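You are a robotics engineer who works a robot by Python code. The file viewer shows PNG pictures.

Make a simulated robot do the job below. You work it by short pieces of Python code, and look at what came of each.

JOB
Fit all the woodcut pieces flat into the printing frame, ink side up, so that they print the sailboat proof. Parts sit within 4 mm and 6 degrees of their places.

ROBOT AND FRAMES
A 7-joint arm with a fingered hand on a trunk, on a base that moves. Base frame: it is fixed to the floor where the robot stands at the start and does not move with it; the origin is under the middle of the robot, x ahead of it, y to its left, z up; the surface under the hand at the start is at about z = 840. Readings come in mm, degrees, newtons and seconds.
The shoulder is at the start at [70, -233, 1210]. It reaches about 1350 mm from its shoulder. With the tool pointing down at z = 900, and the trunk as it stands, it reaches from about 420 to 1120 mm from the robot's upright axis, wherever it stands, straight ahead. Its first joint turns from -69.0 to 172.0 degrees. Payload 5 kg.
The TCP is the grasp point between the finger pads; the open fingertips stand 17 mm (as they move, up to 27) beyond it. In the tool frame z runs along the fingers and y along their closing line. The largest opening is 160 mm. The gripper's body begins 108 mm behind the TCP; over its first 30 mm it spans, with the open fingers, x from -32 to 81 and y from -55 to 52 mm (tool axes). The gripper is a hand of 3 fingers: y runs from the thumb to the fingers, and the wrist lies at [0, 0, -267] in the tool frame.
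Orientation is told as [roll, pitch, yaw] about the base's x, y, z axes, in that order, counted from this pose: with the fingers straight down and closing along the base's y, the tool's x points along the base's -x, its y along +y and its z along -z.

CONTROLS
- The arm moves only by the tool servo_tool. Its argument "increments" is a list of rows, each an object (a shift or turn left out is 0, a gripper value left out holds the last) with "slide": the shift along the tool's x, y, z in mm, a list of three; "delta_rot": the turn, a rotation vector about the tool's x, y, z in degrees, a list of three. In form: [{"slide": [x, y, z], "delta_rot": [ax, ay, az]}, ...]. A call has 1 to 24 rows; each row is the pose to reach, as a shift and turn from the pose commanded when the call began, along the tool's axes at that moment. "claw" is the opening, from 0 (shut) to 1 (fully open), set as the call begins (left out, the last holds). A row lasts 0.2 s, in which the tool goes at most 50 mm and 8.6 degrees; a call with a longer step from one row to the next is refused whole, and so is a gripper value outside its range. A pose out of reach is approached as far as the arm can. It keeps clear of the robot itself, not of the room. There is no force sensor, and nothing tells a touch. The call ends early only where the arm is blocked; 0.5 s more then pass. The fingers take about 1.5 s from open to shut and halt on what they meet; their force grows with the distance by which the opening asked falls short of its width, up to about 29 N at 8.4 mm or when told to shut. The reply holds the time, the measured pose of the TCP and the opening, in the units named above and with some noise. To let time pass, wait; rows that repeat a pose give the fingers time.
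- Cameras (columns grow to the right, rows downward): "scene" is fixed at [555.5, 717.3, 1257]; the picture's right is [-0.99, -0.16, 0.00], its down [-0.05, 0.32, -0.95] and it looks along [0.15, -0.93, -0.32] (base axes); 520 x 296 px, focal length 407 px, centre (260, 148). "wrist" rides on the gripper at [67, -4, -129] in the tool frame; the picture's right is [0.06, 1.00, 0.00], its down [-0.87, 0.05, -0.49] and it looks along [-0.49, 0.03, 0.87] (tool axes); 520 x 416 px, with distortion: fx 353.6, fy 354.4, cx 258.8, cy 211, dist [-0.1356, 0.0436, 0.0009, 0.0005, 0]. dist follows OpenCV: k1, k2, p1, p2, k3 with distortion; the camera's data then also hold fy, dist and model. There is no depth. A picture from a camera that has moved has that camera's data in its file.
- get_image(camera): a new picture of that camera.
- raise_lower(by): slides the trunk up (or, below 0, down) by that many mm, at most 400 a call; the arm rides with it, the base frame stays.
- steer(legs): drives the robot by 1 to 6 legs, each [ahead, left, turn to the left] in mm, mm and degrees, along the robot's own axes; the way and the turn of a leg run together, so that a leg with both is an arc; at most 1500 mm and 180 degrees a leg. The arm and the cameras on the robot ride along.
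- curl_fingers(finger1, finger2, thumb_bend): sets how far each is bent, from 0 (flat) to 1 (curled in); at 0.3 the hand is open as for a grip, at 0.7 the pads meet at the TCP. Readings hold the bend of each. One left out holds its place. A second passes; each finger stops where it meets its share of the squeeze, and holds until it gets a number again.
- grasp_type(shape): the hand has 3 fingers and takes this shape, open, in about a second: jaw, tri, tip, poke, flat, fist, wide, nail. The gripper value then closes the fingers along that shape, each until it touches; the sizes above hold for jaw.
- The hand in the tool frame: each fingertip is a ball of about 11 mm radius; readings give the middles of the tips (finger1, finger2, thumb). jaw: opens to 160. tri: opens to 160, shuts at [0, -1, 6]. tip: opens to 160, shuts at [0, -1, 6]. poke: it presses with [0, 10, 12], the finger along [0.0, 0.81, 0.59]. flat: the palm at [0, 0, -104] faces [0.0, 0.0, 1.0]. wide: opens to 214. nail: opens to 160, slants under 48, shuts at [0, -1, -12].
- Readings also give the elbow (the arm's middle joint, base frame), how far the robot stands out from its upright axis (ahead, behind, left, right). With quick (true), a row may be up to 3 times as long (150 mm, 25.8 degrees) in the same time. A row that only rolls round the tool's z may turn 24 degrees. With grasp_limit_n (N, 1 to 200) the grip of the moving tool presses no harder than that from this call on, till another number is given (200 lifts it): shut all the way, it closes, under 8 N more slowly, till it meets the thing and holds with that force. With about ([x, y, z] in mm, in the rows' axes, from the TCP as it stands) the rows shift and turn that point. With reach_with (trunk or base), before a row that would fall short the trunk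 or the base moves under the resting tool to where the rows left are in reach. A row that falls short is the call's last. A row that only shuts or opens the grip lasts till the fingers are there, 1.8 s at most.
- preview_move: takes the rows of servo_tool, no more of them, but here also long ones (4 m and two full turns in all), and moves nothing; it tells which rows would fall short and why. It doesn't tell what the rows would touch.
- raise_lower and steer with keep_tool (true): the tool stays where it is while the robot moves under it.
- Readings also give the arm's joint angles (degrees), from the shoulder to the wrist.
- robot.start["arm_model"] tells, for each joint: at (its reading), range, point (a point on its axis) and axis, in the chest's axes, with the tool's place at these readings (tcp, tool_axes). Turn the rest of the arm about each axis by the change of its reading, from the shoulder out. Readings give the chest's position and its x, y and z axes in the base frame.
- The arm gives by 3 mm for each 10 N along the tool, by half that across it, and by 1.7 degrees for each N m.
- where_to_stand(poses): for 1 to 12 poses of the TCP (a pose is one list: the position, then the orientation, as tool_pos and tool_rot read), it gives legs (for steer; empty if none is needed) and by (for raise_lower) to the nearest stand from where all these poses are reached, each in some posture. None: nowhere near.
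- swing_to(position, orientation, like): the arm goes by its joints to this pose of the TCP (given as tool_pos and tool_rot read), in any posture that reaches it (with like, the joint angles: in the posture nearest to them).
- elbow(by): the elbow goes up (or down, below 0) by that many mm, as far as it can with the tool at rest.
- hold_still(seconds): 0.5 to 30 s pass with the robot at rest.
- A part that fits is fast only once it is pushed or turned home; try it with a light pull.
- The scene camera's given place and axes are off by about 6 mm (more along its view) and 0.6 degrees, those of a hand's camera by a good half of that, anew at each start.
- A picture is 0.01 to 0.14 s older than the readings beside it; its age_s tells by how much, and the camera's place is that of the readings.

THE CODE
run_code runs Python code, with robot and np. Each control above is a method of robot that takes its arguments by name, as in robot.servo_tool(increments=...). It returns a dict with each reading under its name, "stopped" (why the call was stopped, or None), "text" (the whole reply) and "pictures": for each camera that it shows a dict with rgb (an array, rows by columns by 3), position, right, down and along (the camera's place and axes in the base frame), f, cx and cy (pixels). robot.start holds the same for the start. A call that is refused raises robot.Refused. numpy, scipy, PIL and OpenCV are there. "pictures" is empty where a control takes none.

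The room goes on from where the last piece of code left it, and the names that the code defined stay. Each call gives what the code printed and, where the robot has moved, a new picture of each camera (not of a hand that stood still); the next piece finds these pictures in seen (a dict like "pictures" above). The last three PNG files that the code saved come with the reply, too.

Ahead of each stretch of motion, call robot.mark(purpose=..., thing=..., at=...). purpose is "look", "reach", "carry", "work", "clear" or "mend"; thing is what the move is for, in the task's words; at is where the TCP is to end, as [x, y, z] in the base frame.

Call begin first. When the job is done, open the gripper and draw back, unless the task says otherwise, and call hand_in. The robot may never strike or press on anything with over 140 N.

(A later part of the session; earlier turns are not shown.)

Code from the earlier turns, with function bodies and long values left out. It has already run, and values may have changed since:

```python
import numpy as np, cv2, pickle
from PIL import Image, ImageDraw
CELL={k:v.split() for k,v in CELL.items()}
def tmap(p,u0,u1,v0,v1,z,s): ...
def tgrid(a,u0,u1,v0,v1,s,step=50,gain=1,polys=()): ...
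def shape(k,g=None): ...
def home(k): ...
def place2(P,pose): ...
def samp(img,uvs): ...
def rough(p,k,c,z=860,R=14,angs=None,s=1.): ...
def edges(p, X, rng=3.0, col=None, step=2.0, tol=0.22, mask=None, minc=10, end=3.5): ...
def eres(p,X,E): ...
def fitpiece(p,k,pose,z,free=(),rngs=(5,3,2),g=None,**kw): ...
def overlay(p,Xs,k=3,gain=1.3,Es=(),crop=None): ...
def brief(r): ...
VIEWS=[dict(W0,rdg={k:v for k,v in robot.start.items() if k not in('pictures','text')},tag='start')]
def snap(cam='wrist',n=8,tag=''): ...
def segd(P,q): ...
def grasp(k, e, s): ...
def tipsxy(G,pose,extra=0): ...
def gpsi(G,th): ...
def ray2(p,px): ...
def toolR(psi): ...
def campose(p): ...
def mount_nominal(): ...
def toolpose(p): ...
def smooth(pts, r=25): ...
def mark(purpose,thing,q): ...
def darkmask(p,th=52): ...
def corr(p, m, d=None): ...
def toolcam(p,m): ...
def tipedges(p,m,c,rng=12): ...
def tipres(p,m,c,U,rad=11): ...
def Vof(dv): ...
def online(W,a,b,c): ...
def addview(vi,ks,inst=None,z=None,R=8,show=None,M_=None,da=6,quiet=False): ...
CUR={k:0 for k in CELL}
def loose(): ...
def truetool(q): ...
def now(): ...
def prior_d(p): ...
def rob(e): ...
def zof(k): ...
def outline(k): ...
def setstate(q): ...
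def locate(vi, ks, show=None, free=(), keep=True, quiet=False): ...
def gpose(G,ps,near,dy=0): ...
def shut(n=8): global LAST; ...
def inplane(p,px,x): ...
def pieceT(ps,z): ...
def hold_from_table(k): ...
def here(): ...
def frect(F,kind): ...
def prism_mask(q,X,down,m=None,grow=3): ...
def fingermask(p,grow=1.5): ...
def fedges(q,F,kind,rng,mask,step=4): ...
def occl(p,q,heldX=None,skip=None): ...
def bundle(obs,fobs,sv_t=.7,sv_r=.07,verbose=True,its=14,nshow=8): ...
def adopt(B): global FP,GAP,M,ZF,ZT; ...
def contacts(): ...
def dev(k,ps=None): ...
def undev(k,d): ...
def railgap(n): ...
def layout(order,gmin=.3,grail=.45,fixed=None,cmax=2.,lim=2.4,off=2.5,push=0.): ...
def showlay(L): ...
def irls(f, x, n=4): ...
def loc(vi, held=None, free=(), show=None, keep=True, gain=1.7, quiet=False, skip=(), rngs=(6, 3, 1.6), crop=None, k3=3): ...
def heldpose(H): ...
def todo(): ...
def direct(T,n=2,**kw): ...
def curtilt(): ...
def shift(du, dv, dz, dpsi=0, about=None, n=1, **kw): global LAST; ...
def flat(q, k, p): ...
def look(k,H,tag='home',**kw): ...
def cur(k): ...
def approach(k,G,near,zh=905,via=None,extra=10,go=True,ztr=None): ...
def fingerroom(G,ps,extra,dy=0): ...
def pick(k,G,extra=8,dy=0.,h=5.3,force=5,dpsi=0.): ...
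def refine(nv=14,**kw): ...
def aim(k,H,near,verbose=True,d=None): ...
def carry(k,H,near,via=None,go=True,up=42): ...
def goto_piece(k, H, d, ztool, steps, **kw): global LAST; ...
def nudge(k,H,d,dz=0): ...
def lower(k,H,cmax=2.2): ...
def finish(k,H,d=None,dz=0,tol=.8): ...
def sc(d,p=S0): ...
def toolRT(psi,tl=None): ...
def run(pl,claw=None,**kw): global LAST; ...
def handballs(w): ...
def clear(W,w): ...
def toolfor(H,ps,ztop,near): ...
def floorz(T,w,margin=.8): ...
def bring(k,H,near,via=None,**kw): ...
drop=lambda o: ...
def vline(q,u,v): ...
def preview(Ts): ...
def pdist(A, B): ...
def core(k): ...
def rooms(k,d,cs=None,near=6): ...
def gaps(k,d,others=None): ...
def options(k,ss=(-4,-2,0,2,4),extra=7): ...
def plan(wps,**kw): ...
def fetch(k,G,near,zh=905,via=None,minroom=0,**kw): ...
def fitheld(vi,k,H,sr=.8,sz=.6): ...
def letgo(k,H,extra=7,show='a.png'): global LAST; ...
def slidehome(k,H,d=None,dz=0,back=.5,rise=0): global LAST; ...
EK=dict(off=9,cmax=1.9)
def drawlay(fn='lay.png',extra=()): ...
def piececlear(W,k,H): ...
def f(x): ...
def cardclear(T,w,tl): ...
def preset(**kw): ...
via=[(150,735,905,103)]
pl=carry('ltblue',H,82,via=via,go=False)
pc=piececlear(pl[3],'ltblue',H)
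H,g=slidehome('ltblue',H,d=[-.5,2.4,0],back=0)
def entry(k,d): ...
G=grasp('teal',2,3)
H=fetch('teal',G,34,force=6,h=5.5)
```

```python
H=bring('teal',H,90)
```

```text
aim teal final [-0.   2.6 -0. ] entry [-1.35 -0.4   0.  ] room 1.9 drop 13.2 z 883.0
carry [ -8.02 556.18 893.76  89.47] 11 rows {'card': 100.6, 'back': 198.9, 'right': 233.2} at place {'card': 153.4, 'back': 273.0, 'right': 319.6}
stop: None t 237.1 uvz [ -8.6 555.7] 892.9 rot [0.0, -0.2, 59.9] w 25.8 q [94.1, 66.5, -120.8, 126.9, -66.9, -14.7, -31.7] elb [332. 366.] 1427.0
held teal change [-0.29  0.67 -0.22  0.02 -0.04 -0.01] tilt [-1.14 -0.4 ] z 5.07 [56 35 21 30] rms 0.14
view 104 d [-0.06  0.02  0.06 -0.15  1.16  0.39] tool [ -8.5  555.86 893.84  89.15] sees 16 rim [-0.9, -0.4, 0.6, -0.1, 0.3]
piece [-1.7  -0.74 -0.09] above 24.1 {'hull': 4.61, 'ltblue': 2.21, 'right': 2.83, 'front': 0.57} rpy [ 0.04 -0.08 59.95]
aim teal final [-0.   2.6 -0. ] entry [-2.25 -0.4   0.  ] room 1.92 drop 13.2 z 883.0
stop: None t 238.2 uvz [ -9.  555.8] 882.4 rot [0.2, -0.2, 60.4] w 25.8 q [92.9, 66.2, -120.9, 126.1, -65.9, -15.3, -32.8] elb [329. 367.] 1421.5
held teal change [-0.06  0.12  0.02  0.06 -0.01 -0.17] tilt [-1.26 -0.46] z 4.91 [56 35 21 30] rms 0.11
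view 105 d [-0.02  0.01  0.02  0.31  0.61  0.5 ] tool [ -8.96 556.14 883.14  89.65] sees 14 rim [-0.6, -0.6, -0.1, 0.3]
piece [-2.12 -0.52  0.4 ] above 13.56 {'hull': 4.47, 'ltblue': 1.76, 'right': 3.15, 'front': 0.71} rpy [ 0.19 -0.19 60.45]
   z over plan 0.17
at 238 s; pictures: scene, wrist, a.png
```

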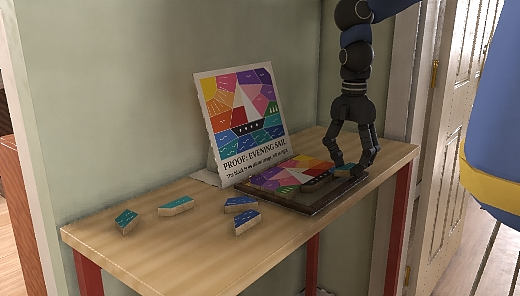

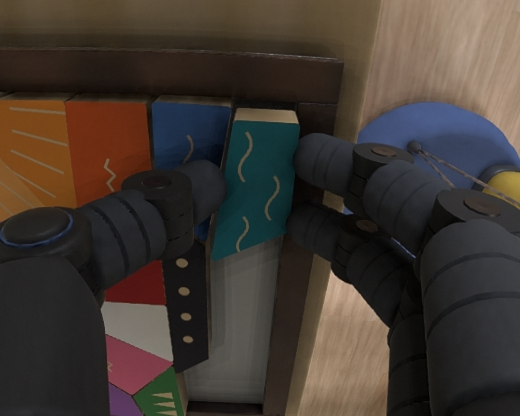

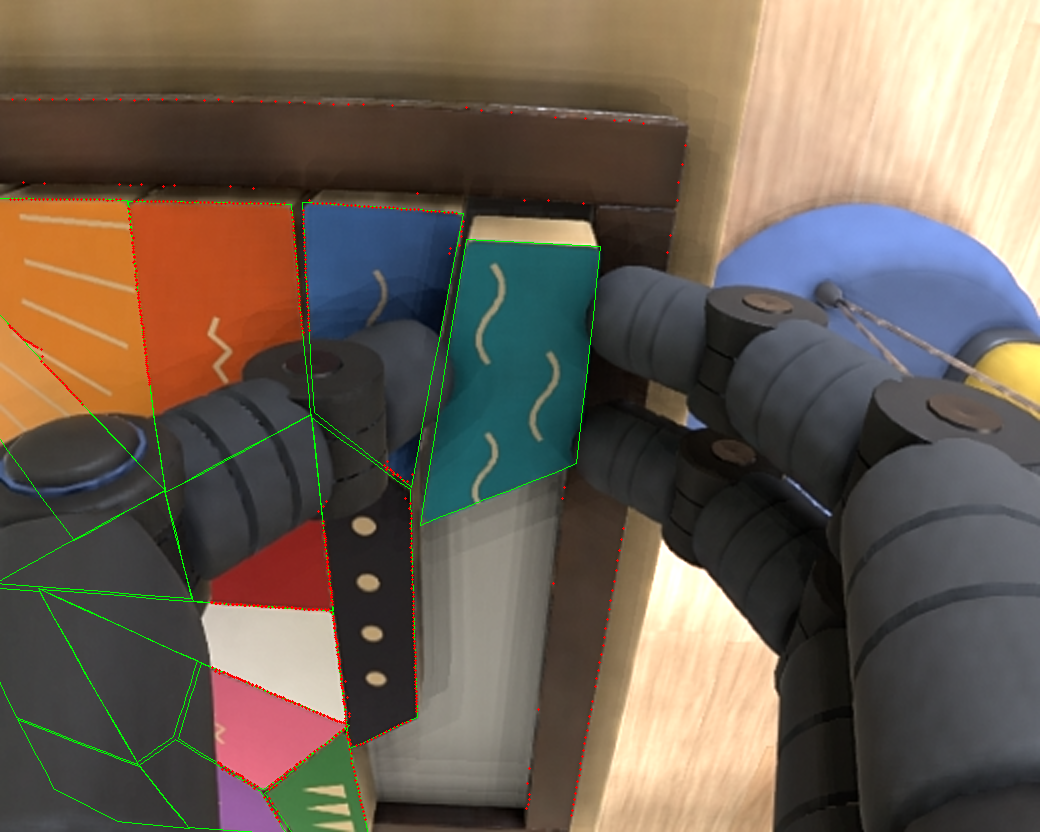

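```python
preset(ltblue=[0,2.4,-.2])
H,g=slidehome('teal',H,d=[.2,3.1,0],back=.7)
if min(g.values())>-.4 and g['right']>.6 and g.get('front',9)>2: letgo('teal',H)
```

```text
stop: None t 239.7 uvz [ -6.7 557.9] 882.1 rot [0.2, -0.3, 59.9] w 25.7 q [92.9, 66.3, -120.7, 125.6, -65.8, -15.0, -32.9] elb [330. 370.] 1422.4
held teal change [ 0.55  0.13  0.28  0.35  0.2  -0.81] tilt [-1.39  0.09] z 4.1 [57 34 10 30] rms 0.14
view 106 d [-0.02  0.01  0.03  0.39  0.44  0.15] tool [ -6.83 559.29 882.65  89.16] sees 15 rim [0.0, -0.4, -0.1, 0.2]
piece [ 0.37  2.57 -0.39] above 13.88 {'hull': 2.8, 'ltblue': 0.01, 'right': 0.71, 'front': 3.72} rpy [ 0.13 -0.25 59.96]
{'yellow': [0.9, 0.9, 0.1], 'pinkray': [0.6, 1.2, 0.2], 'dkpurple': [-0.3, 0.8, -0.0], 'purple': [-0.1, 0.9, 0.2], 'ltorange': [0.3, 1.2, 0.2], 'dkorange': [-0.6, 1.4, 0.2], 'cream': [1.2, 1.3, 0.0], 'ltpink': [1.4, 1.6, 0.1], 'white': [0.7, 2.0, -0.1], 'ltpurple': [0.3, 1.4, 0.0], 'pink': [0.7, 0.8, 0.4], 'redorange': [-0.7, 2.1, 0.2], 'red': [0.0, 1.8, 0.0], 'green': [0.0, 0.8, 2.5], 'ltblue': [-0.3, 2.0, -0.4], 'hull': [-0.6, 2.6, -0.1]}
view 107 d [-0.01  0.02  0.    0.35  0.54  0.12] tool [ -6.76 559.28 882.41  89.12] sees 16 rim [-0.4, -0.7, -0.0, 0.1]
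   teal [ -8.76 559.06  -0.17] moved [-0.28 -1.7   0.39] [64 32 28 27] 0.24 
SET teal dev [ 0.1   0.86 -0.01] let go at [ 0.37  2.57 -0.39] kick in tool axes [-0.25  1.71] centre in tool [-1.87 -1.46  4.1 ] level {'tilt': [0.9, -3.3], 'dz': 3.1, 'sd': [0.8, 0.5, 0.5], 'rms': 0.2} {'hull': 3.75, 'ltblue': 1.39, 'right': 1.04, 'front': 2.22}
{'yellow': [0.9, 0.9, 0.1], 'pinkray': [0.6, 1.2, 0.2], 'dkpurple': [-0.3, 0.8, -0.0], 'purple': [-0.1, 0.9, 0.2], 'ltorange': [0.4, 1.1, 0.2], 'dkorange': [-0.6, 1.3, 0.2], 'cream': [1.2, 1.3, 0.0], 'ltpink': [1.4, 1.6, 0.1], 'white': [0.7, 1.9, -0.1], 'ltpurple': [0.3, 1.4, 0.0], 'pink': [0.7, 0.9, 0.4], 'redorange': [-0.7, 2.0, 0.2], 'red': [-0.0, 1.8, -0.1], 'green': [0.1, 0.8, 2.5], 'ltblue': [-0.3, 1.9, -0.4], 'hull': [-0.6, 2.6, -0.1], 'teal': [0.1, 0.9, -0.0]}
at 241 s; pictures: scene, wrist, a.png
```

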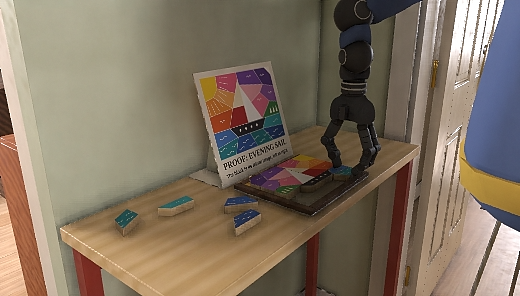

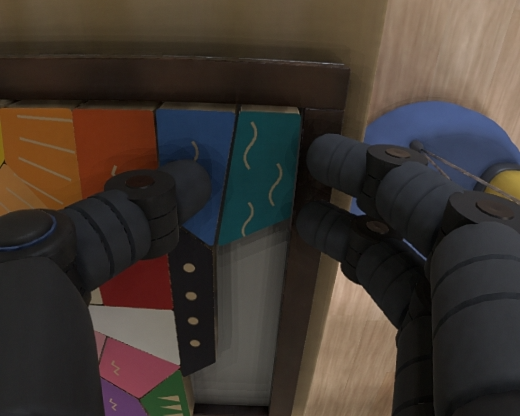

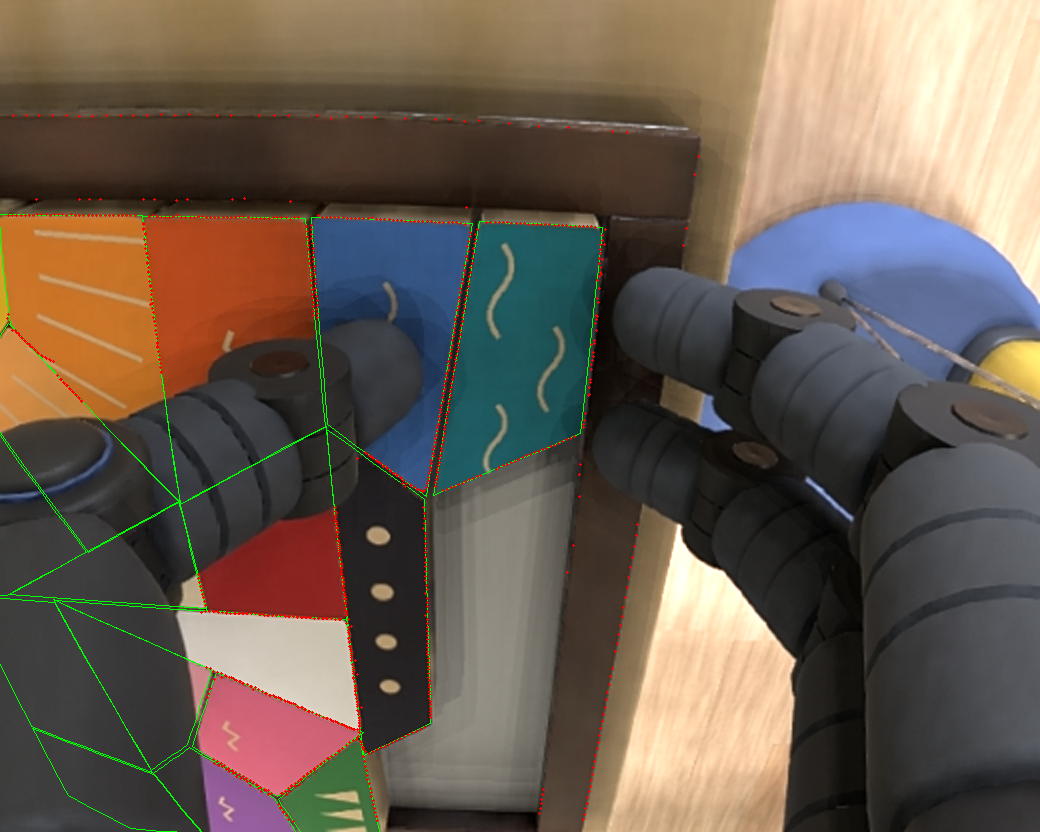

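```python
p=snap(tag='check teal');vi=len(VIEWS)-1;q=loc(vi,free=['teal'],keep=False)
for k in('teal','ltblue','redorange','hull'): print(k,dev(k),flat(q,k,p))
overlay(q,[],6,1.8,crop=(140,80,330,260)).save('a.png')
sc=robot.get_image(camera='scene')['pictures']['scene']['rgb'];Image.fromarray(sc[140:220,280:390]).resize((1100,800),Image.BICUBIC).save('b.png')
```

```text
view 108 d [ 0.   -0.    0.01  0.32  0.51  0.02] tool [ -6.77 559.28 882.33  89.13] sees 16 rim [-0.0, -0.8, -0.1, 0.1]
   teal [ -8.74 559.06  -0.17] moved [ 0.02 -0.    0.01] [64 32 29 27] 0.26 
teal [ 0.12  0.86 -0.  ] {'tilt': [0.8, -3.3], 'dz': 3.1, 'sd': [0.8, 0.5, 0.5], 'rms': 0.18}
ltblue [-0.31  1.86 -0.42] {'tilt': [-1.0, -0.9], 'dz': 1.2, 'sd': [1.3, 0.4, 0.5], 'rms': 0.21}
redorange [-0.68  1.97  0.24] {'tilt': [0.5, -0.5], 'dz': -0.9, 'sd': [3.7, 2.4, 4.6], 'rms': 0.21}
hull [-0.56  2.57 -0.15] {'tilt': [-1.1, 1.3], 'dz': -0.9, 'sd': [1.4, 0.4, 0.9], 'rms': 0.2}
at 241 s; pictures: a.png, b.png
```

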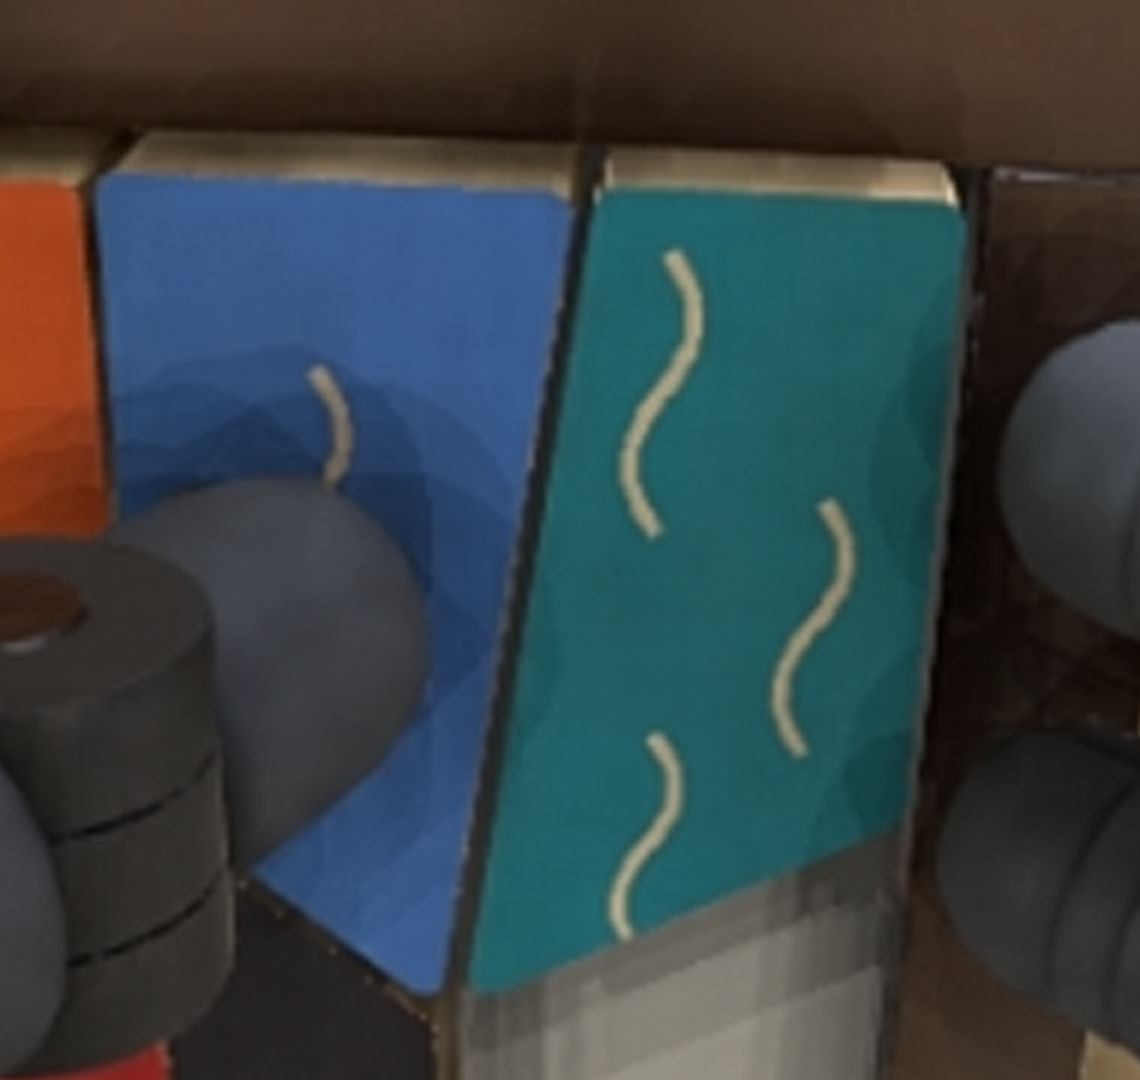

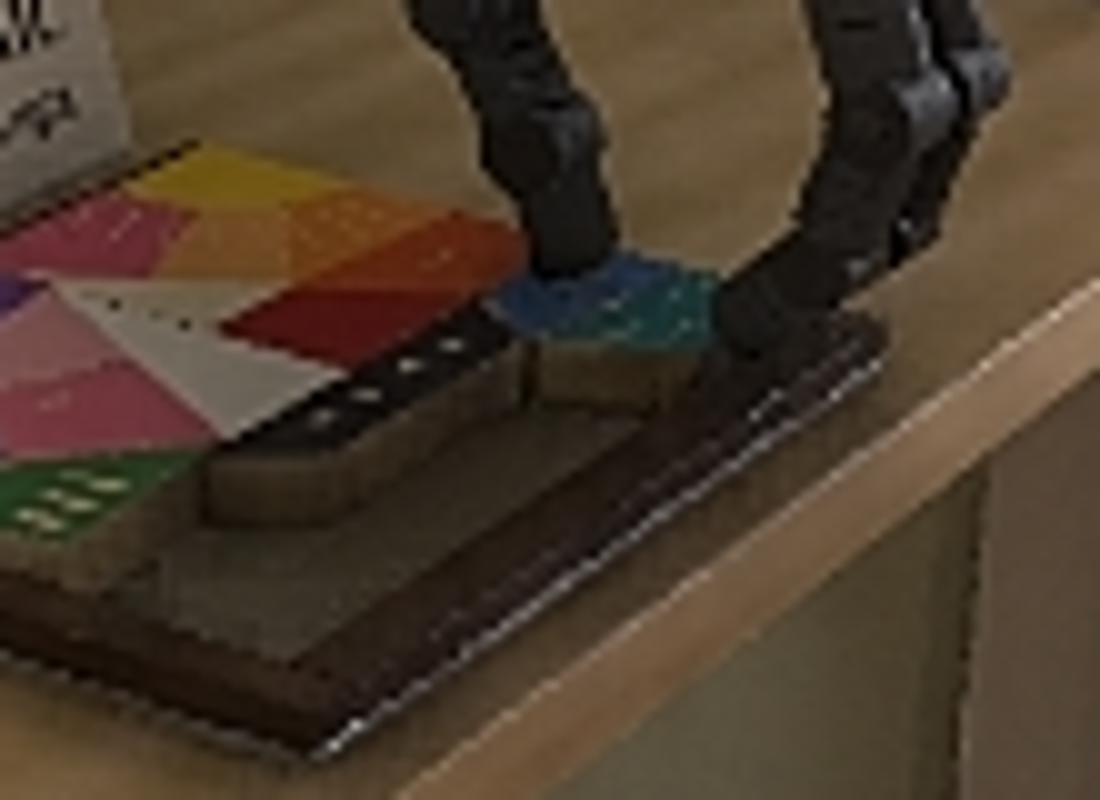

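```python
G=grasp('ltteal',0,1)
H=fetch('ltteal',G,84,force=6,h=6.0)
```

```text
to ltteal [-381.93  770.06  905.     84.22] 13 rows {'card': 26.8, 'back': 64.4, 'right': 319.7}
stop: None t 243.9 uvz [-383.1  768.1] 903.6 rot [0.2, 0.4, 55.1] w 35.6 q [90.9, 20.7, -111.3, 97.7, -69.5, -2.0, -7.4] elb [ -9. 645.] 1420.2
view 109 d [ 0.01 -0.04 -0.02  0.64 -1.09 -0.02] tool [-381.93  770.37  903.3    84.32] sees 2 rim []
   ltteal [-382.07  770.53  174.27] moved [ 0.8  -0.11  0.05] [51 27 66 21] 0.12 
room [(57.4, 'blue'), (71.3, 'dkteal'), (76.1, 'dkteal')] [-382.07  770.53  174.27]
down [-381.16  769.56  864.7    84.27] {'card': 59.5, 'back': 64.8, 'right': 694.1}
stop: None t 245.4 uvz [-381.2  768.3] 865.7 rot [-0.1, 0.0, 55.1] w 35.1 q [88.2, 20.7, -112.3, 96.1, -67.3, -4.5, -8.9] elb [ -8. 642.] 1394.7
stop: None t 246.6 uvz [-381.2  768.4] 865.7 rot [-0.2, 0.0, 55.1] w 22.8 q [88.2, 20.7, -112.3, 96.1, -67.3, -4.5, -8.9] elb [-12. 643.] 1397.0
[[14.6, 20.7, 6.2], [-15.3, 20.9, 5.4], [-0.6, -24.8, 5.2]]
view 110 d [ 0.03 -0.05 -0.    0.05 -0.24 -0.11] tool [-379.95  770.36  865.12   84.31] sees 2 rim []
   ltteal [-382.04  772.55  174.74] moved [0.03 2.02 0.48] [17 34 35  1] 0.17 
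held ltteal change [-0.05  0.15 -0.03  0.15  0.03 -0.48] tilt [-0.21 -0.3 ] z 5.95 [28 35 38  0] rms 0.12
at 247 s; pictures: scene, wrist, a.png, b.png
```

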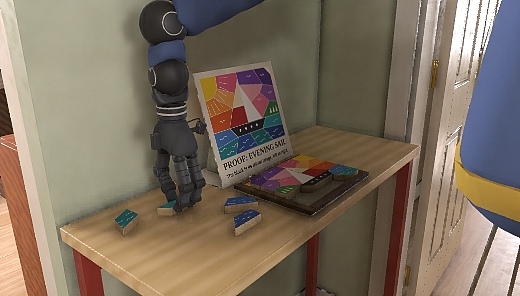

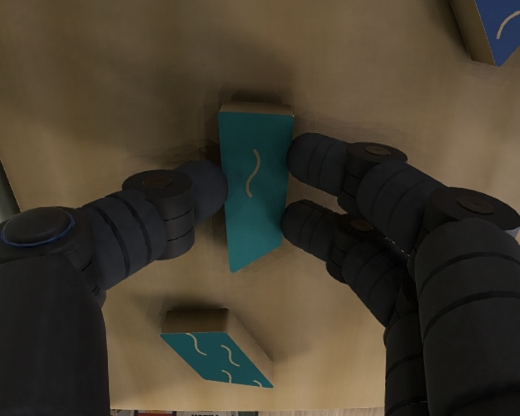

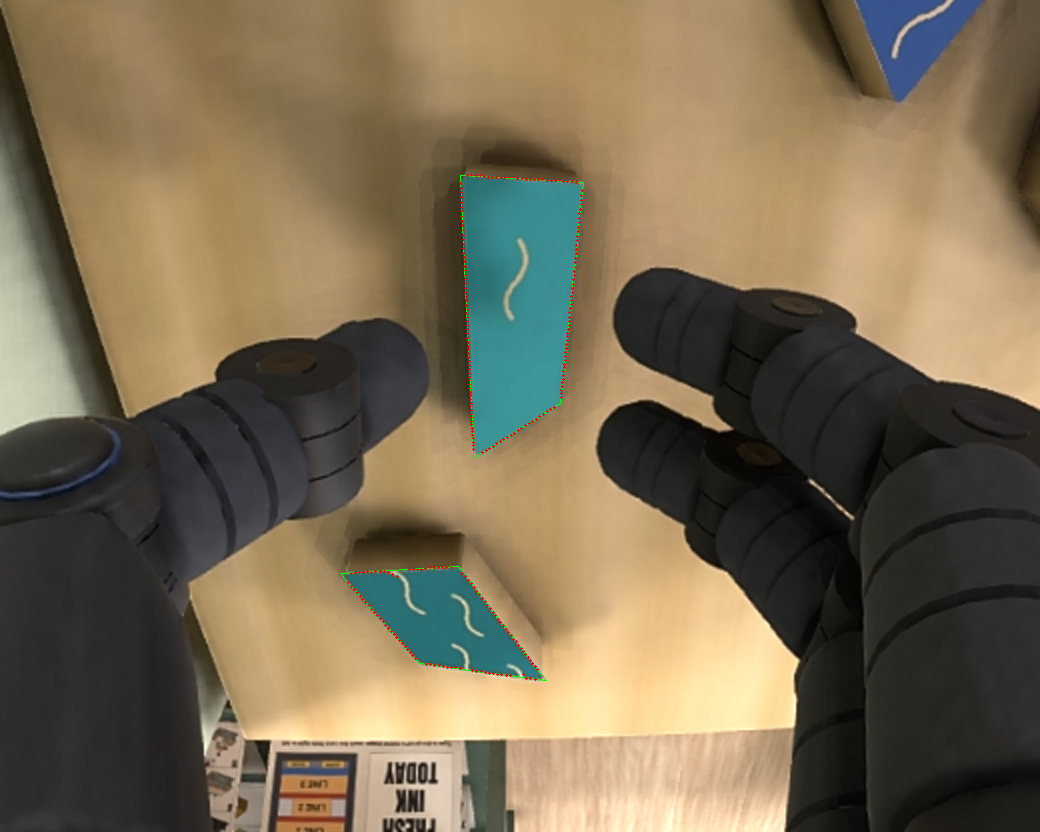

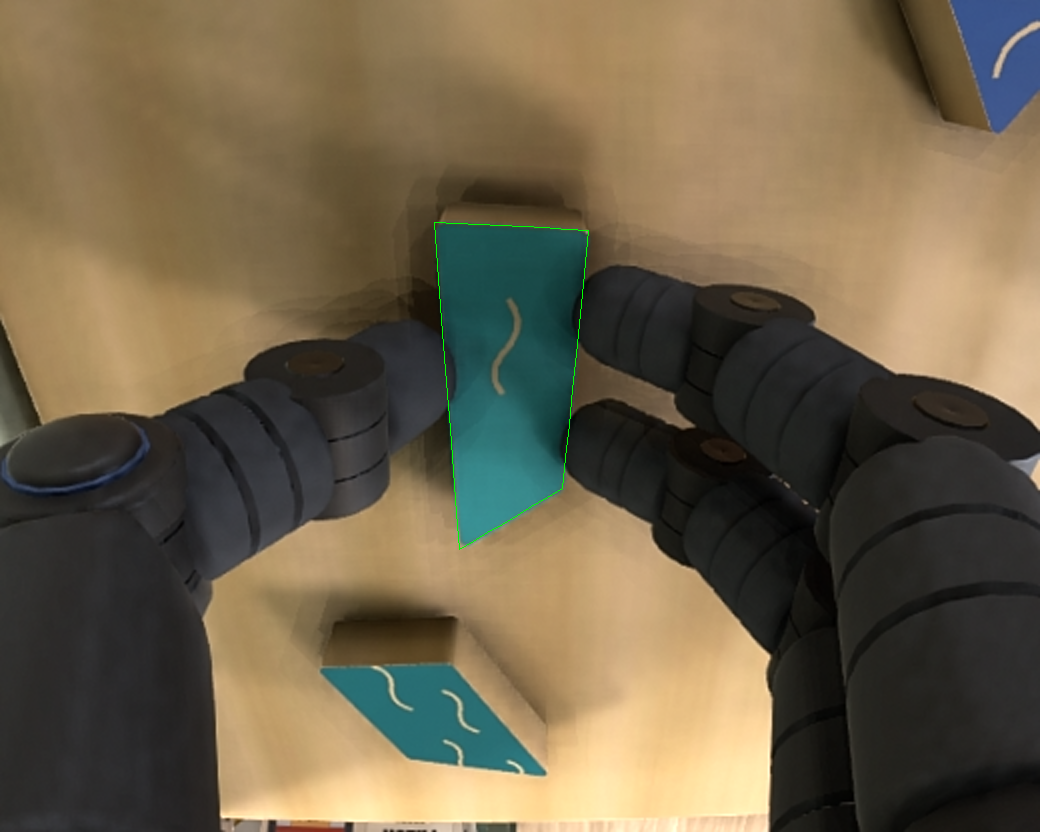

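```python
EK.update(side=.3)
pl=carry('ltteal',H,-90,go=False);pc=piececlear(pl[3],'ltteal',H);print(pc)
assert pc[0]>10
H=bring('ltteal',H,-90)
```

```text
aim ltteal final [-0.    1.85 -0.  ] entry [ 1.1  -1.55  0.  ] room 1.9 drop 13.4 z 884.0
carry [-184.03  588.47  894.62  -90.63] 25 rows {'card': 42.0, 'back': 66.0, 'right': 547.0} at place {'card': 126.2, 'back': 245.2, 'right': 548.1}
(np.float64(53.8), np.float64(123.0))
aim ltteal final [-0.    1.85 -0.  ] entry [ 1.1  -1.55  0.  ] room 1.9 drop 13.4 z 884.0
carry [-184.03  588.47  894.62  -90.63] 25 rows {'card': 42.0, 'back': 66.0, 'right': 547.0} at place {'card': 126.2, 'back': 245.2, 'right': 548.1}
stop: None t 252.4 uvz [-185.2  585.3] 892.8 rot [-0.1, 0.4, -120.2] w 21.5 q [89.1, 46.1, -113.7, 126.4, -70.2, -14.8, 169.3] elb [211. 525.] 1402.1
held ltteal change [-0.37  0.95  0.38  0.06  0.15  0.2 ] tilt [-1.15 -0.67] z 6.15 [29 35 59 25] rms 0.17
view 111 d [-0.02  0.02  0.07 -0.28  0.27  0.73] tool [-185.44  587.22  893.44  -90.92] sees 17 rim [0.2, 0.5, -0.0, 0.0]
   green [-188.78  617.59    2.56] moved [ 0.41 -0.15  0.27] [14 29  0  0] 0.34 WEAK
piece [-0.67 -2.61 -0.67] above 22.6 {'green': 2.31, 'hull': 4.31, 'left': 0.3} rpy [  -0.08    0.38 -120.12]
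aim ltteal final [-0.    1.85 -0.  ] entry [ 0.6 -1.9  0. ] room 1.96 drop 13.2 z 884.0
stop: None t 253.6 uvz [-184.2  586.9] 883.9 rot [-0.1, 0.2, -119.4] w 21.5 q [88.3, 46.1, -113.9, 125.8, -69.8, -15.6, 167.8] elb [208. 527.] 1399.3
held ltteal change [-0.25  0.03  0.01  0.   -0.01 -0.05] tilt [-1.18 -0.92] z 6.1 [29 35 59 25] rms 0.14
view 112 d [ 0.03 -0.01  0.02 -0.5   0.1   0.66] tool [-184.06  587.84  883.85  -90.11] sees 17 rim [0.2, 0.1, -0.1, 0.0]
piece [ 0.78 -1.93  0.14] above 13.07 {'green': 1.99, 'hull': 2.51, 'left': 1.88} rpy [  -0.09    0.22 -119.31]
   z over plan -0.12
at 254 s; pictures: scene, wrist, a.png
```

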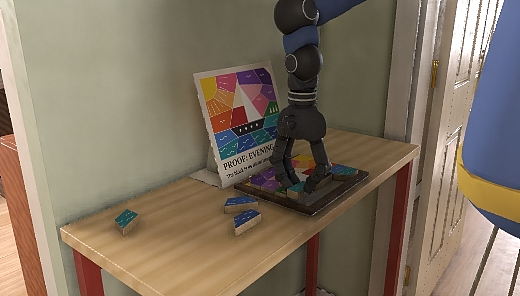

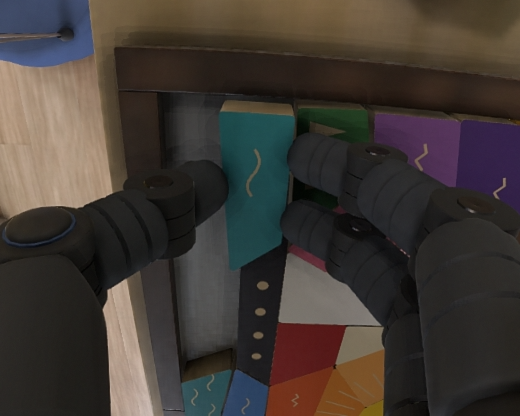

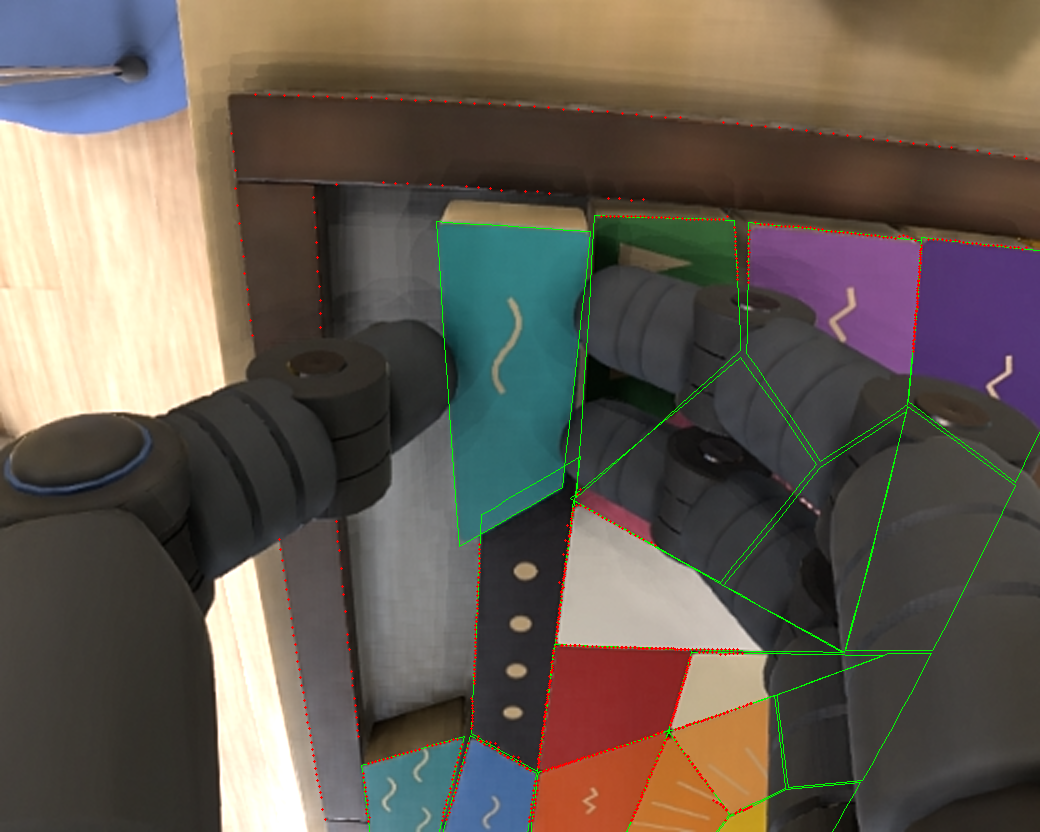

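```python
preset(green=[0,1.8,.3])
H,g=slidehome('ltteal',H,d=[0,2.6,0],back=.7)
if min(g.values())>-.5 and g['left']>.6: letgo('ltteal',H)
```

```text
stop: None t 254.7 uvz [-185.1  590. ] 884.3 rot [-0.1, 0.2, -119.4] w 21.5 q [88.3, 45.9, -113.8, 125.3, -69.8, -15.3, 167.6] elb [207. 522.] 1398.6
held ltteal change [ 0.02  0.03 -0.    0.03 -0.   -0.07] tilt [-1.21 -0.9 ] z 6.04 [29 35 59 25] rms 0.12
view 113 d [ 0.01 -0.04  0.05  0.83 -0.3   0.13] tool [-185.15  592.08  884.2   -90.09] sees 17 rim [0.3, 0.4, -0.0, -0.0]
   green [-188.67  619.36    0.05] moved [ 0.62  0.62 -0.08] [10 31  0  3] 0.37 WEAK
   hull [-91.96 593.48  -0.4 ] moved [ 0.89  0.03 -0.  ] [68  0 43 15] 0.24 
piece [-0.37  2.31  0.16] above 13.49 {'green': 0.77, 'hull': 1.38, 'left': 0.73} rpy [  -0.06    0.23 -119.29]
{'yellow': [0.9, 0.9, 0.1], 'pinkray': [0.6, 1.2, 0.2], 'dkpurple': [-0.3, 0.7, -0.0], 'purple': [-0.1, 0.9, 0.2], 'ltorange': [0.6, 1.1, 0.0], 'dkorange': [-0.4, 1.3, 0.0], 'cream': [1.3, 1.2, -0.0], 'ltpink': [1.4, 1.6, 0.1], 'white': [0.9, 2.1, -0.0], 'ltpurple': [0.1, 1.5, -0.4], 'pink': [0.7, 0.9, 0.4], 'redorange': [-0.8, 2.1, 0.2], 'red': [0.3, 1.8, -0.2], 'green': [0.6, 2.4, 0.2], 'ltblue': [-0.3, 2.1, -0.5], 'hull': [0.3, 2.7, -0.2], 'teal': [0.1, 1.0, 0.1]}
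view 114 d [-0.02 -0.03  0.05  0.85 -0.23 -0.03] tool [-185.11  592.1   884.18  -90.09] sees 18 rim [0.3, -0.5, -0.1, -0.0]
   hull [-92.79 593.46  -0.4 ] moved [-0.83 -0.02  0.  ] [74 24 48 15] 0.27 
   ltteal [-183.58  591.31    0.5 ] moved [-0.18  0.85  0.5 ] [57 31 73 24] 0.19 
SET ltteal dev [-0.55  3.16  0.66] let go at [-0.37  2.31  0.16] kick in tool axes [0.18 0.84] centre in tool [-2.05 -1.77  6.04] level {'tilt': [-0.7, -0.3], 'dz': 0.2, 'sd': [1.4, 0.4, 0.4], 'rms': 0.17} {'green': -0.15, 'hull': 0.03, 'left': 0.44}
{'yellow': [0.9, 0.9, 0.1], 'pinkray': [0.6, 1.2, 0.2], 'dkpurple': [-0.4, 0.7, 0.0], 'purple': [-0.1, 0.9, 0.2], 'ltorange': [0.6, 1.1, 0.0], 'dkorange': [-0.4, 1.3, -0.0], 'cream': [1.3, 1.2, -0.1], 'ltpink': [1.4, 1.6, 0.1], 'white': [0.9, 2.1, 0.0], 'ltpurple': [0.0, 1.4, -0.4], 'pink': [1.0, 1.0, 0.4], 'redorange': [-0.8, 2.1, 0.1], 'red': [0.3, 1.8, -0.3], 'green': [0.4, 2.5, 0.3], 'ltblue': [-0.2, 2.1, -0.5], 'hull': [-0.6, 2.7, -0.2], 'ltteal': [-0.6, 3.2, 0.7], 'teal': [0.1, 1.0, 0.0]}
at 256 s; pictures: scene, wrist, a.png
```

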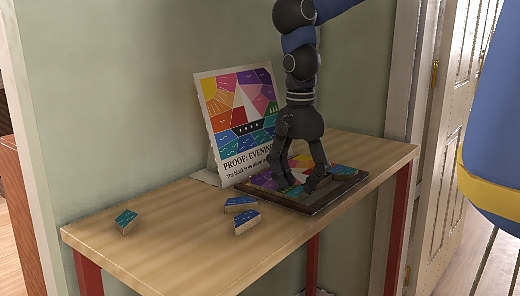

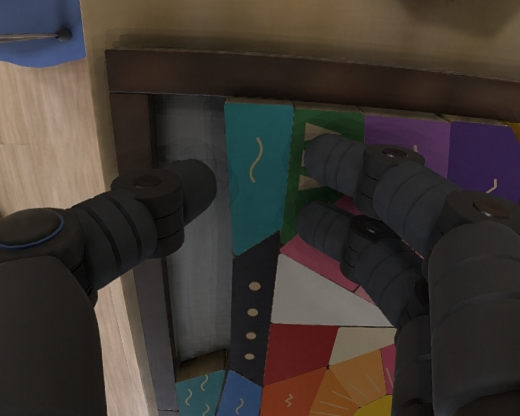

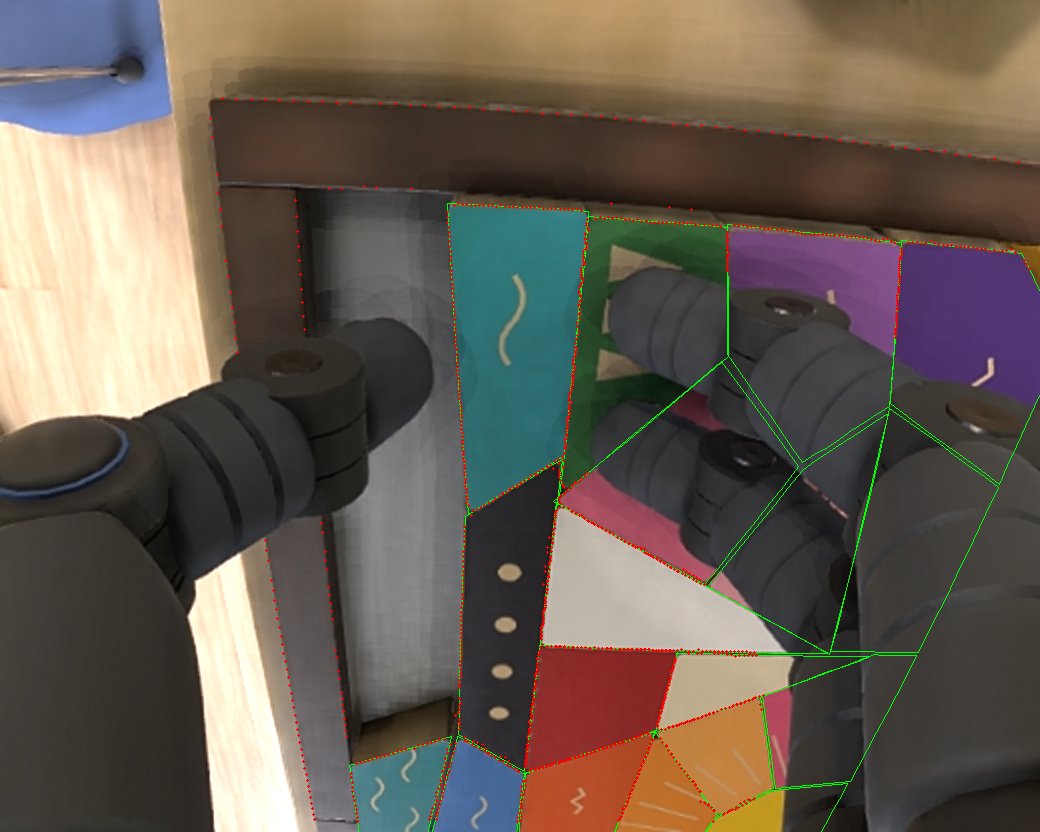

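```python
options('navy',ss=(-4,0,3,6));options('dkteal',ss=(-10,-8,-6,-4,0,4,8,10));options('blue',ss=(-4,-2,0,2,4));drawlay()
```

```text
navy [-341.93  612.55  175.7 ]
  e0 s-4 w32.3 al4 m21 vd10 pick 90 place -86 [] {}
  e0 s0 w32.0 al4 m17 vd14 pick 90 place -86 [] {}
  e0 s3 w31.8 al4 m14 vd17 pick 90 place -86 [] {}
  e0 s6 w31.6 al4 m11 vd20 pick 90 place -86 [] {}
  e2 s-4 w31.7 al-4 m5 vd30 pick 266 place 90 [] {}
dkteal [-491.56  798.61   26.13]
  e0 s-10 w35.3 al0 m7 vd10 pick -64 place -90 [] {}
  e0 s-8 w35.3 al0 m5 vd12 pick -64 place -90 [] {}
  e0 s-6 w35.3 al0 m3 vd14 pick -64 place -90 [] {}
  e2 s-10 w35.3 al-0 m15 vd2 pick 116 place 90 [] {}
  e2 s-8 w35.3 al0 m13 vd4 pick 116 place 90 [] {}
  e2 s-6 w35.3 al0 m11 vd6 pick 116 place 90 [] {}
  e2 s-4 w35.3 al0 m9 vd8 pick 116 place 90 [] {}
  e2 s0 w35.3 al0 m5 vd12 pick 116 place 90 [] {}
  e3 s10 w44.5 al16 m3 vd5 pick 183 place 157 [] {'back': 11.3}
blue [-293.69  670.82  325.01]
  e0 s-2 w35.3 al0 m3 vd37 pick 235 place -90 [(3.9, 'navy')] {}
  e0 s0 w35.3 al0 m5 vd37 pick 235 place -90 [(4.9, 'navy')] {}
  e0 s2 w35.3 al0 m5 vd35 pick 235 place -90 [(5.9, 'navy')] {}
  e0 s4 w35.3 al0 m3 vd33 pick 235 place -90 [] {}
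  e2 s-4 w35.3 al0 m18 vd18 pick 55 place 90 [(-0.2, 'navy')] {}
  e2 s-2 w35.3 al0 m20 vd20 pick 55 place 90 [(-0.5, 'navy')] {}
  e2 s0 w35.3 al0 m22 vd20 pick 55 place 90 [(-0.4, 'navy')] {}
  e2 s2 w35.3 al0 m22 vd18 pick 55 place 90 [(-0.1, 'navy')] {}
  e2 s4 w35.3 al0 m20 vd16 pick 55 place 90 [(0.6, 'navy')] {}
at 256 s; pictures: lay.png
```

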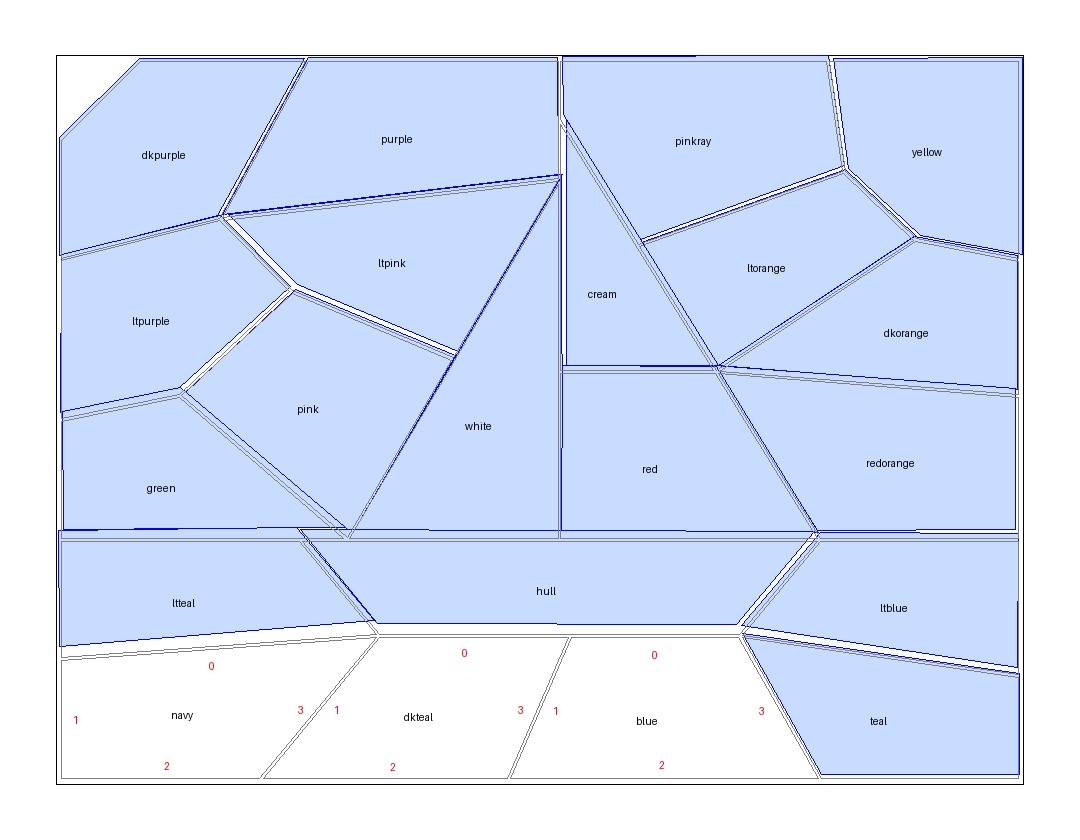

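```python
TGT={'navy':[-.2,1.3,0],'dkteal':[-.3,1.,0],'blue':[0,.6,0]}
def target(k,**kw): return np.array(TGT[k],float),None
G=grasp('navy',0,1)
H=fetch('navy',G,90,force=6,h=5.8)
```

```text
to navy [-340.93  614.    905.     89.87] 25 rows {'card': 124.2, 'back': 219.0, 'right': 548.1}
stop: None t 261.7 uvz [-341.4  612.7] 904.4 rot [0.0, 0.0, 60.6] w 41.8 q [94.7, 25.4, -119.2, 120.1, -64.3, -9.7, 2.2] elb [ 35. 631.] 1457.2
view 115 d [ 0.   -0.   -0.01 -0.07  0.09  1.12] tool [-340.49  613.86  905.65   89.79] sees 3 rim []
   navy [-341.33  611.97  175.5 ] moved [ 0.6  -0.58 -0.2 ] [64 27 43 29] 0.14 
room [(62.9, 'blue'), (79.9, 'blue'), (19.1, 'blue')] [-341.33  611.97  175.5 ]
down [-340.33  613.01  864.5    89.67] {'card': 130.4, 'back': 219.8, 'right': 653.3}
stop: None t 263.2 uvz [-341.9  612.8] 865.7 rot [0.0, 0.0, 60.6] w 40.7 q [92.1, 24.6, -121.1, 117.9, -62.1, -12.2, 0.6] elb [ 28. 635.] 1428.0
stop: None t 264.4 uvz [-341.4  612.8] 865.3 rot [0.0, 0.0, 60.6] w 29.3 q [92.0, 24.7, -121.1, 117.9, -62.1, -12.2, 0.6] elb [ 34. 634.] 1430.2
[[15.0, 26.0, 5.6], [-15.0, 25.6, 6.7], [0.0, -23.5, 4.5]]
view 116 d [-0.02  0.01 -0.01 -0.67  0.16  0.23] tool [-340.04  613.52  864.9    89.78] sees 2 rim []
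   navy [-341.26  611.02  175.89] moved [ 0.07 -0.94  0.39] [23 35 29 35] 0.14 
held navy change [ 0.37 -0.32 -0.05 -0.09  0.01  0.23] tilt [0.33 0.42] z 6.43 [24 35 36 35] rms 0.12
at 264 s; pictures: scene, wrist, a.png, b.png
```

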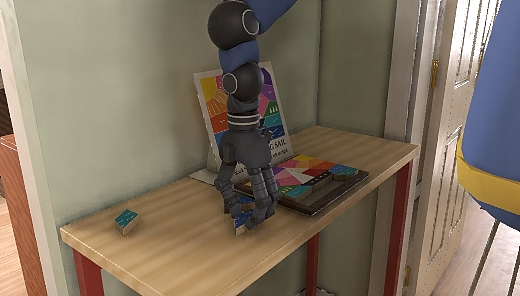

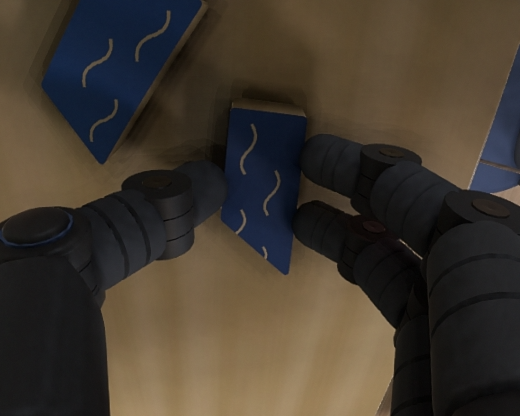

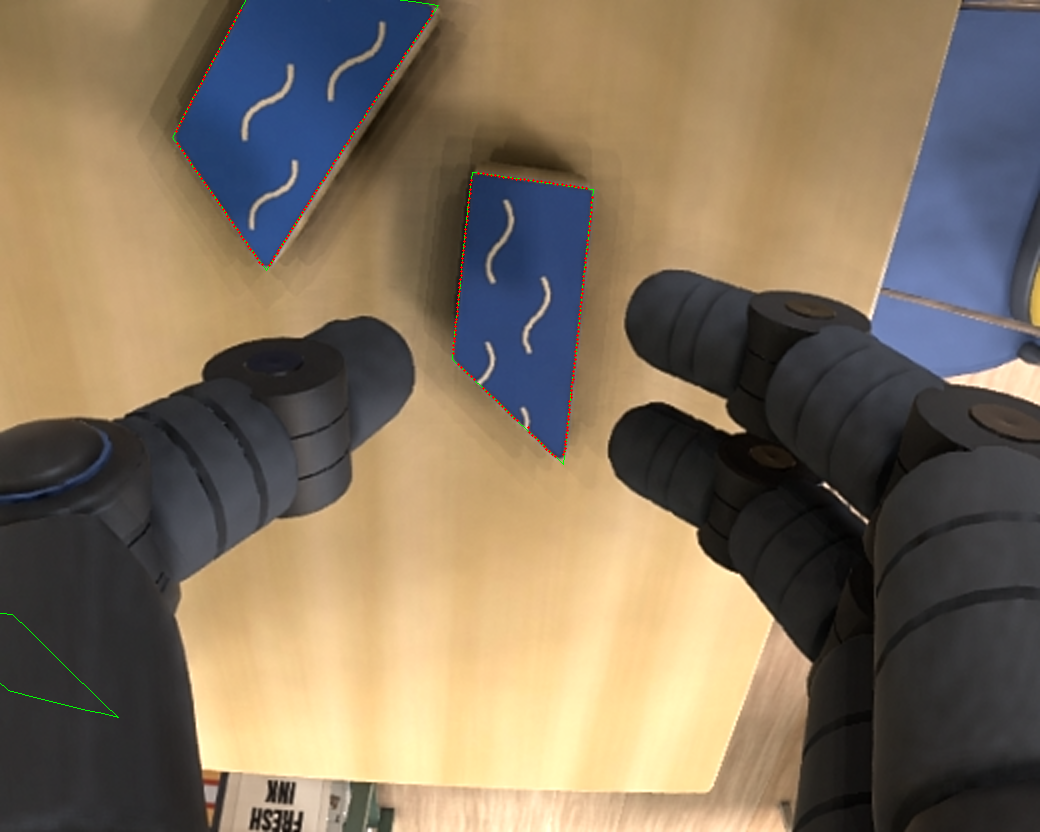

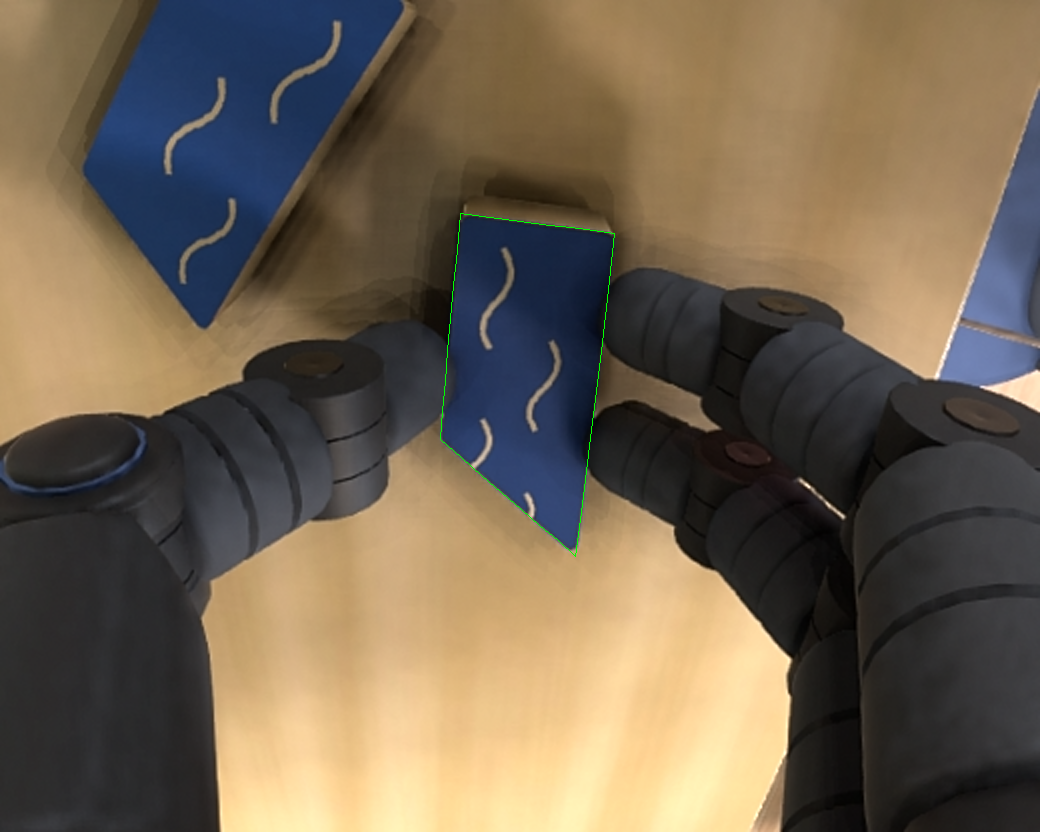

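```python
EK.update(side=.7)
H=bring('navy',H,-86)
```

```text
aim navy final [-0.2  1.3  0. ] entry [0.2 1.3 0. ] room 2.04 drop 12.9 z 884.0
carry [-184.49  558.88  895.1   -86.32] 26 rows {'card': 131.0, 'back': 221.4, 'right': 547.5} at place {'card': 156.0, 'back': 276.4, 'right': 547.9}
stop: None t 270.6 uvz [-185.2  557. ] 893.3 rot [0.2, 0.3, -115.9] w 27.6 q [88.8, 46.5, -115.0, 129.6, -70.0, -17.1, 167.4] elb [210. 520.] 1400.7
held navy change [ 0.06  0.02 -0.06  0.03 -0.29  0.21] tilt [0.31 0.48] z 6.64 [45 35 34 35] rms 0.15
view 117 d [-0.01  0.02  0.1  -0.23  0.12 -0.06] tool [-184.61  558.43  893.48  -86.61] sees 18 rim [0.5, 0.6, 0.1, -0.1]
piece [ 0.01  0.57 -0.22] above 22.16 {'hull': 3.95, 'ltteal': 2.75, 'left': 1.08, 'front': 1.87} rpy [   0.1     0.27 -115.81]
aim navy final [-0.2  1.3  0. ] entry [0.2 1.3 0. ] room 2.04 drop 12.7 z 884.0
stop: None t 271.9 uvz [-185.   557.3] 885.0 rot [0.2, 0.2, -115.8] w 27.6 q [87.9, 46.3, -115.1, 128.9, -69.5, -17.9, 166.7] elb [211. 520.] 1397.7
held navy change [ 0.16 -0.    0.09  0.01  0.11 -0.12] tilt [0.31 0.65] z 6.53 [44 35 35 35] rms 0.22
view 118 d [-0.    0.03  0.06 -0.39  0.13  0.32] tool [-185.31  559.12  884.08  -86.49] sees 18 rim [0.5, -0.0, 0.1]
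piece [-0.7   1.36 -0.19] above 12.89 {'hull': 3.65, 'ltteal': 1.88, 'left': 0.38, 'front': 2.66} rpy [   0.16    0.2  -115.69]
   z over plan 0.11
at 272 s; pictures: scene, wrist, a.png
```

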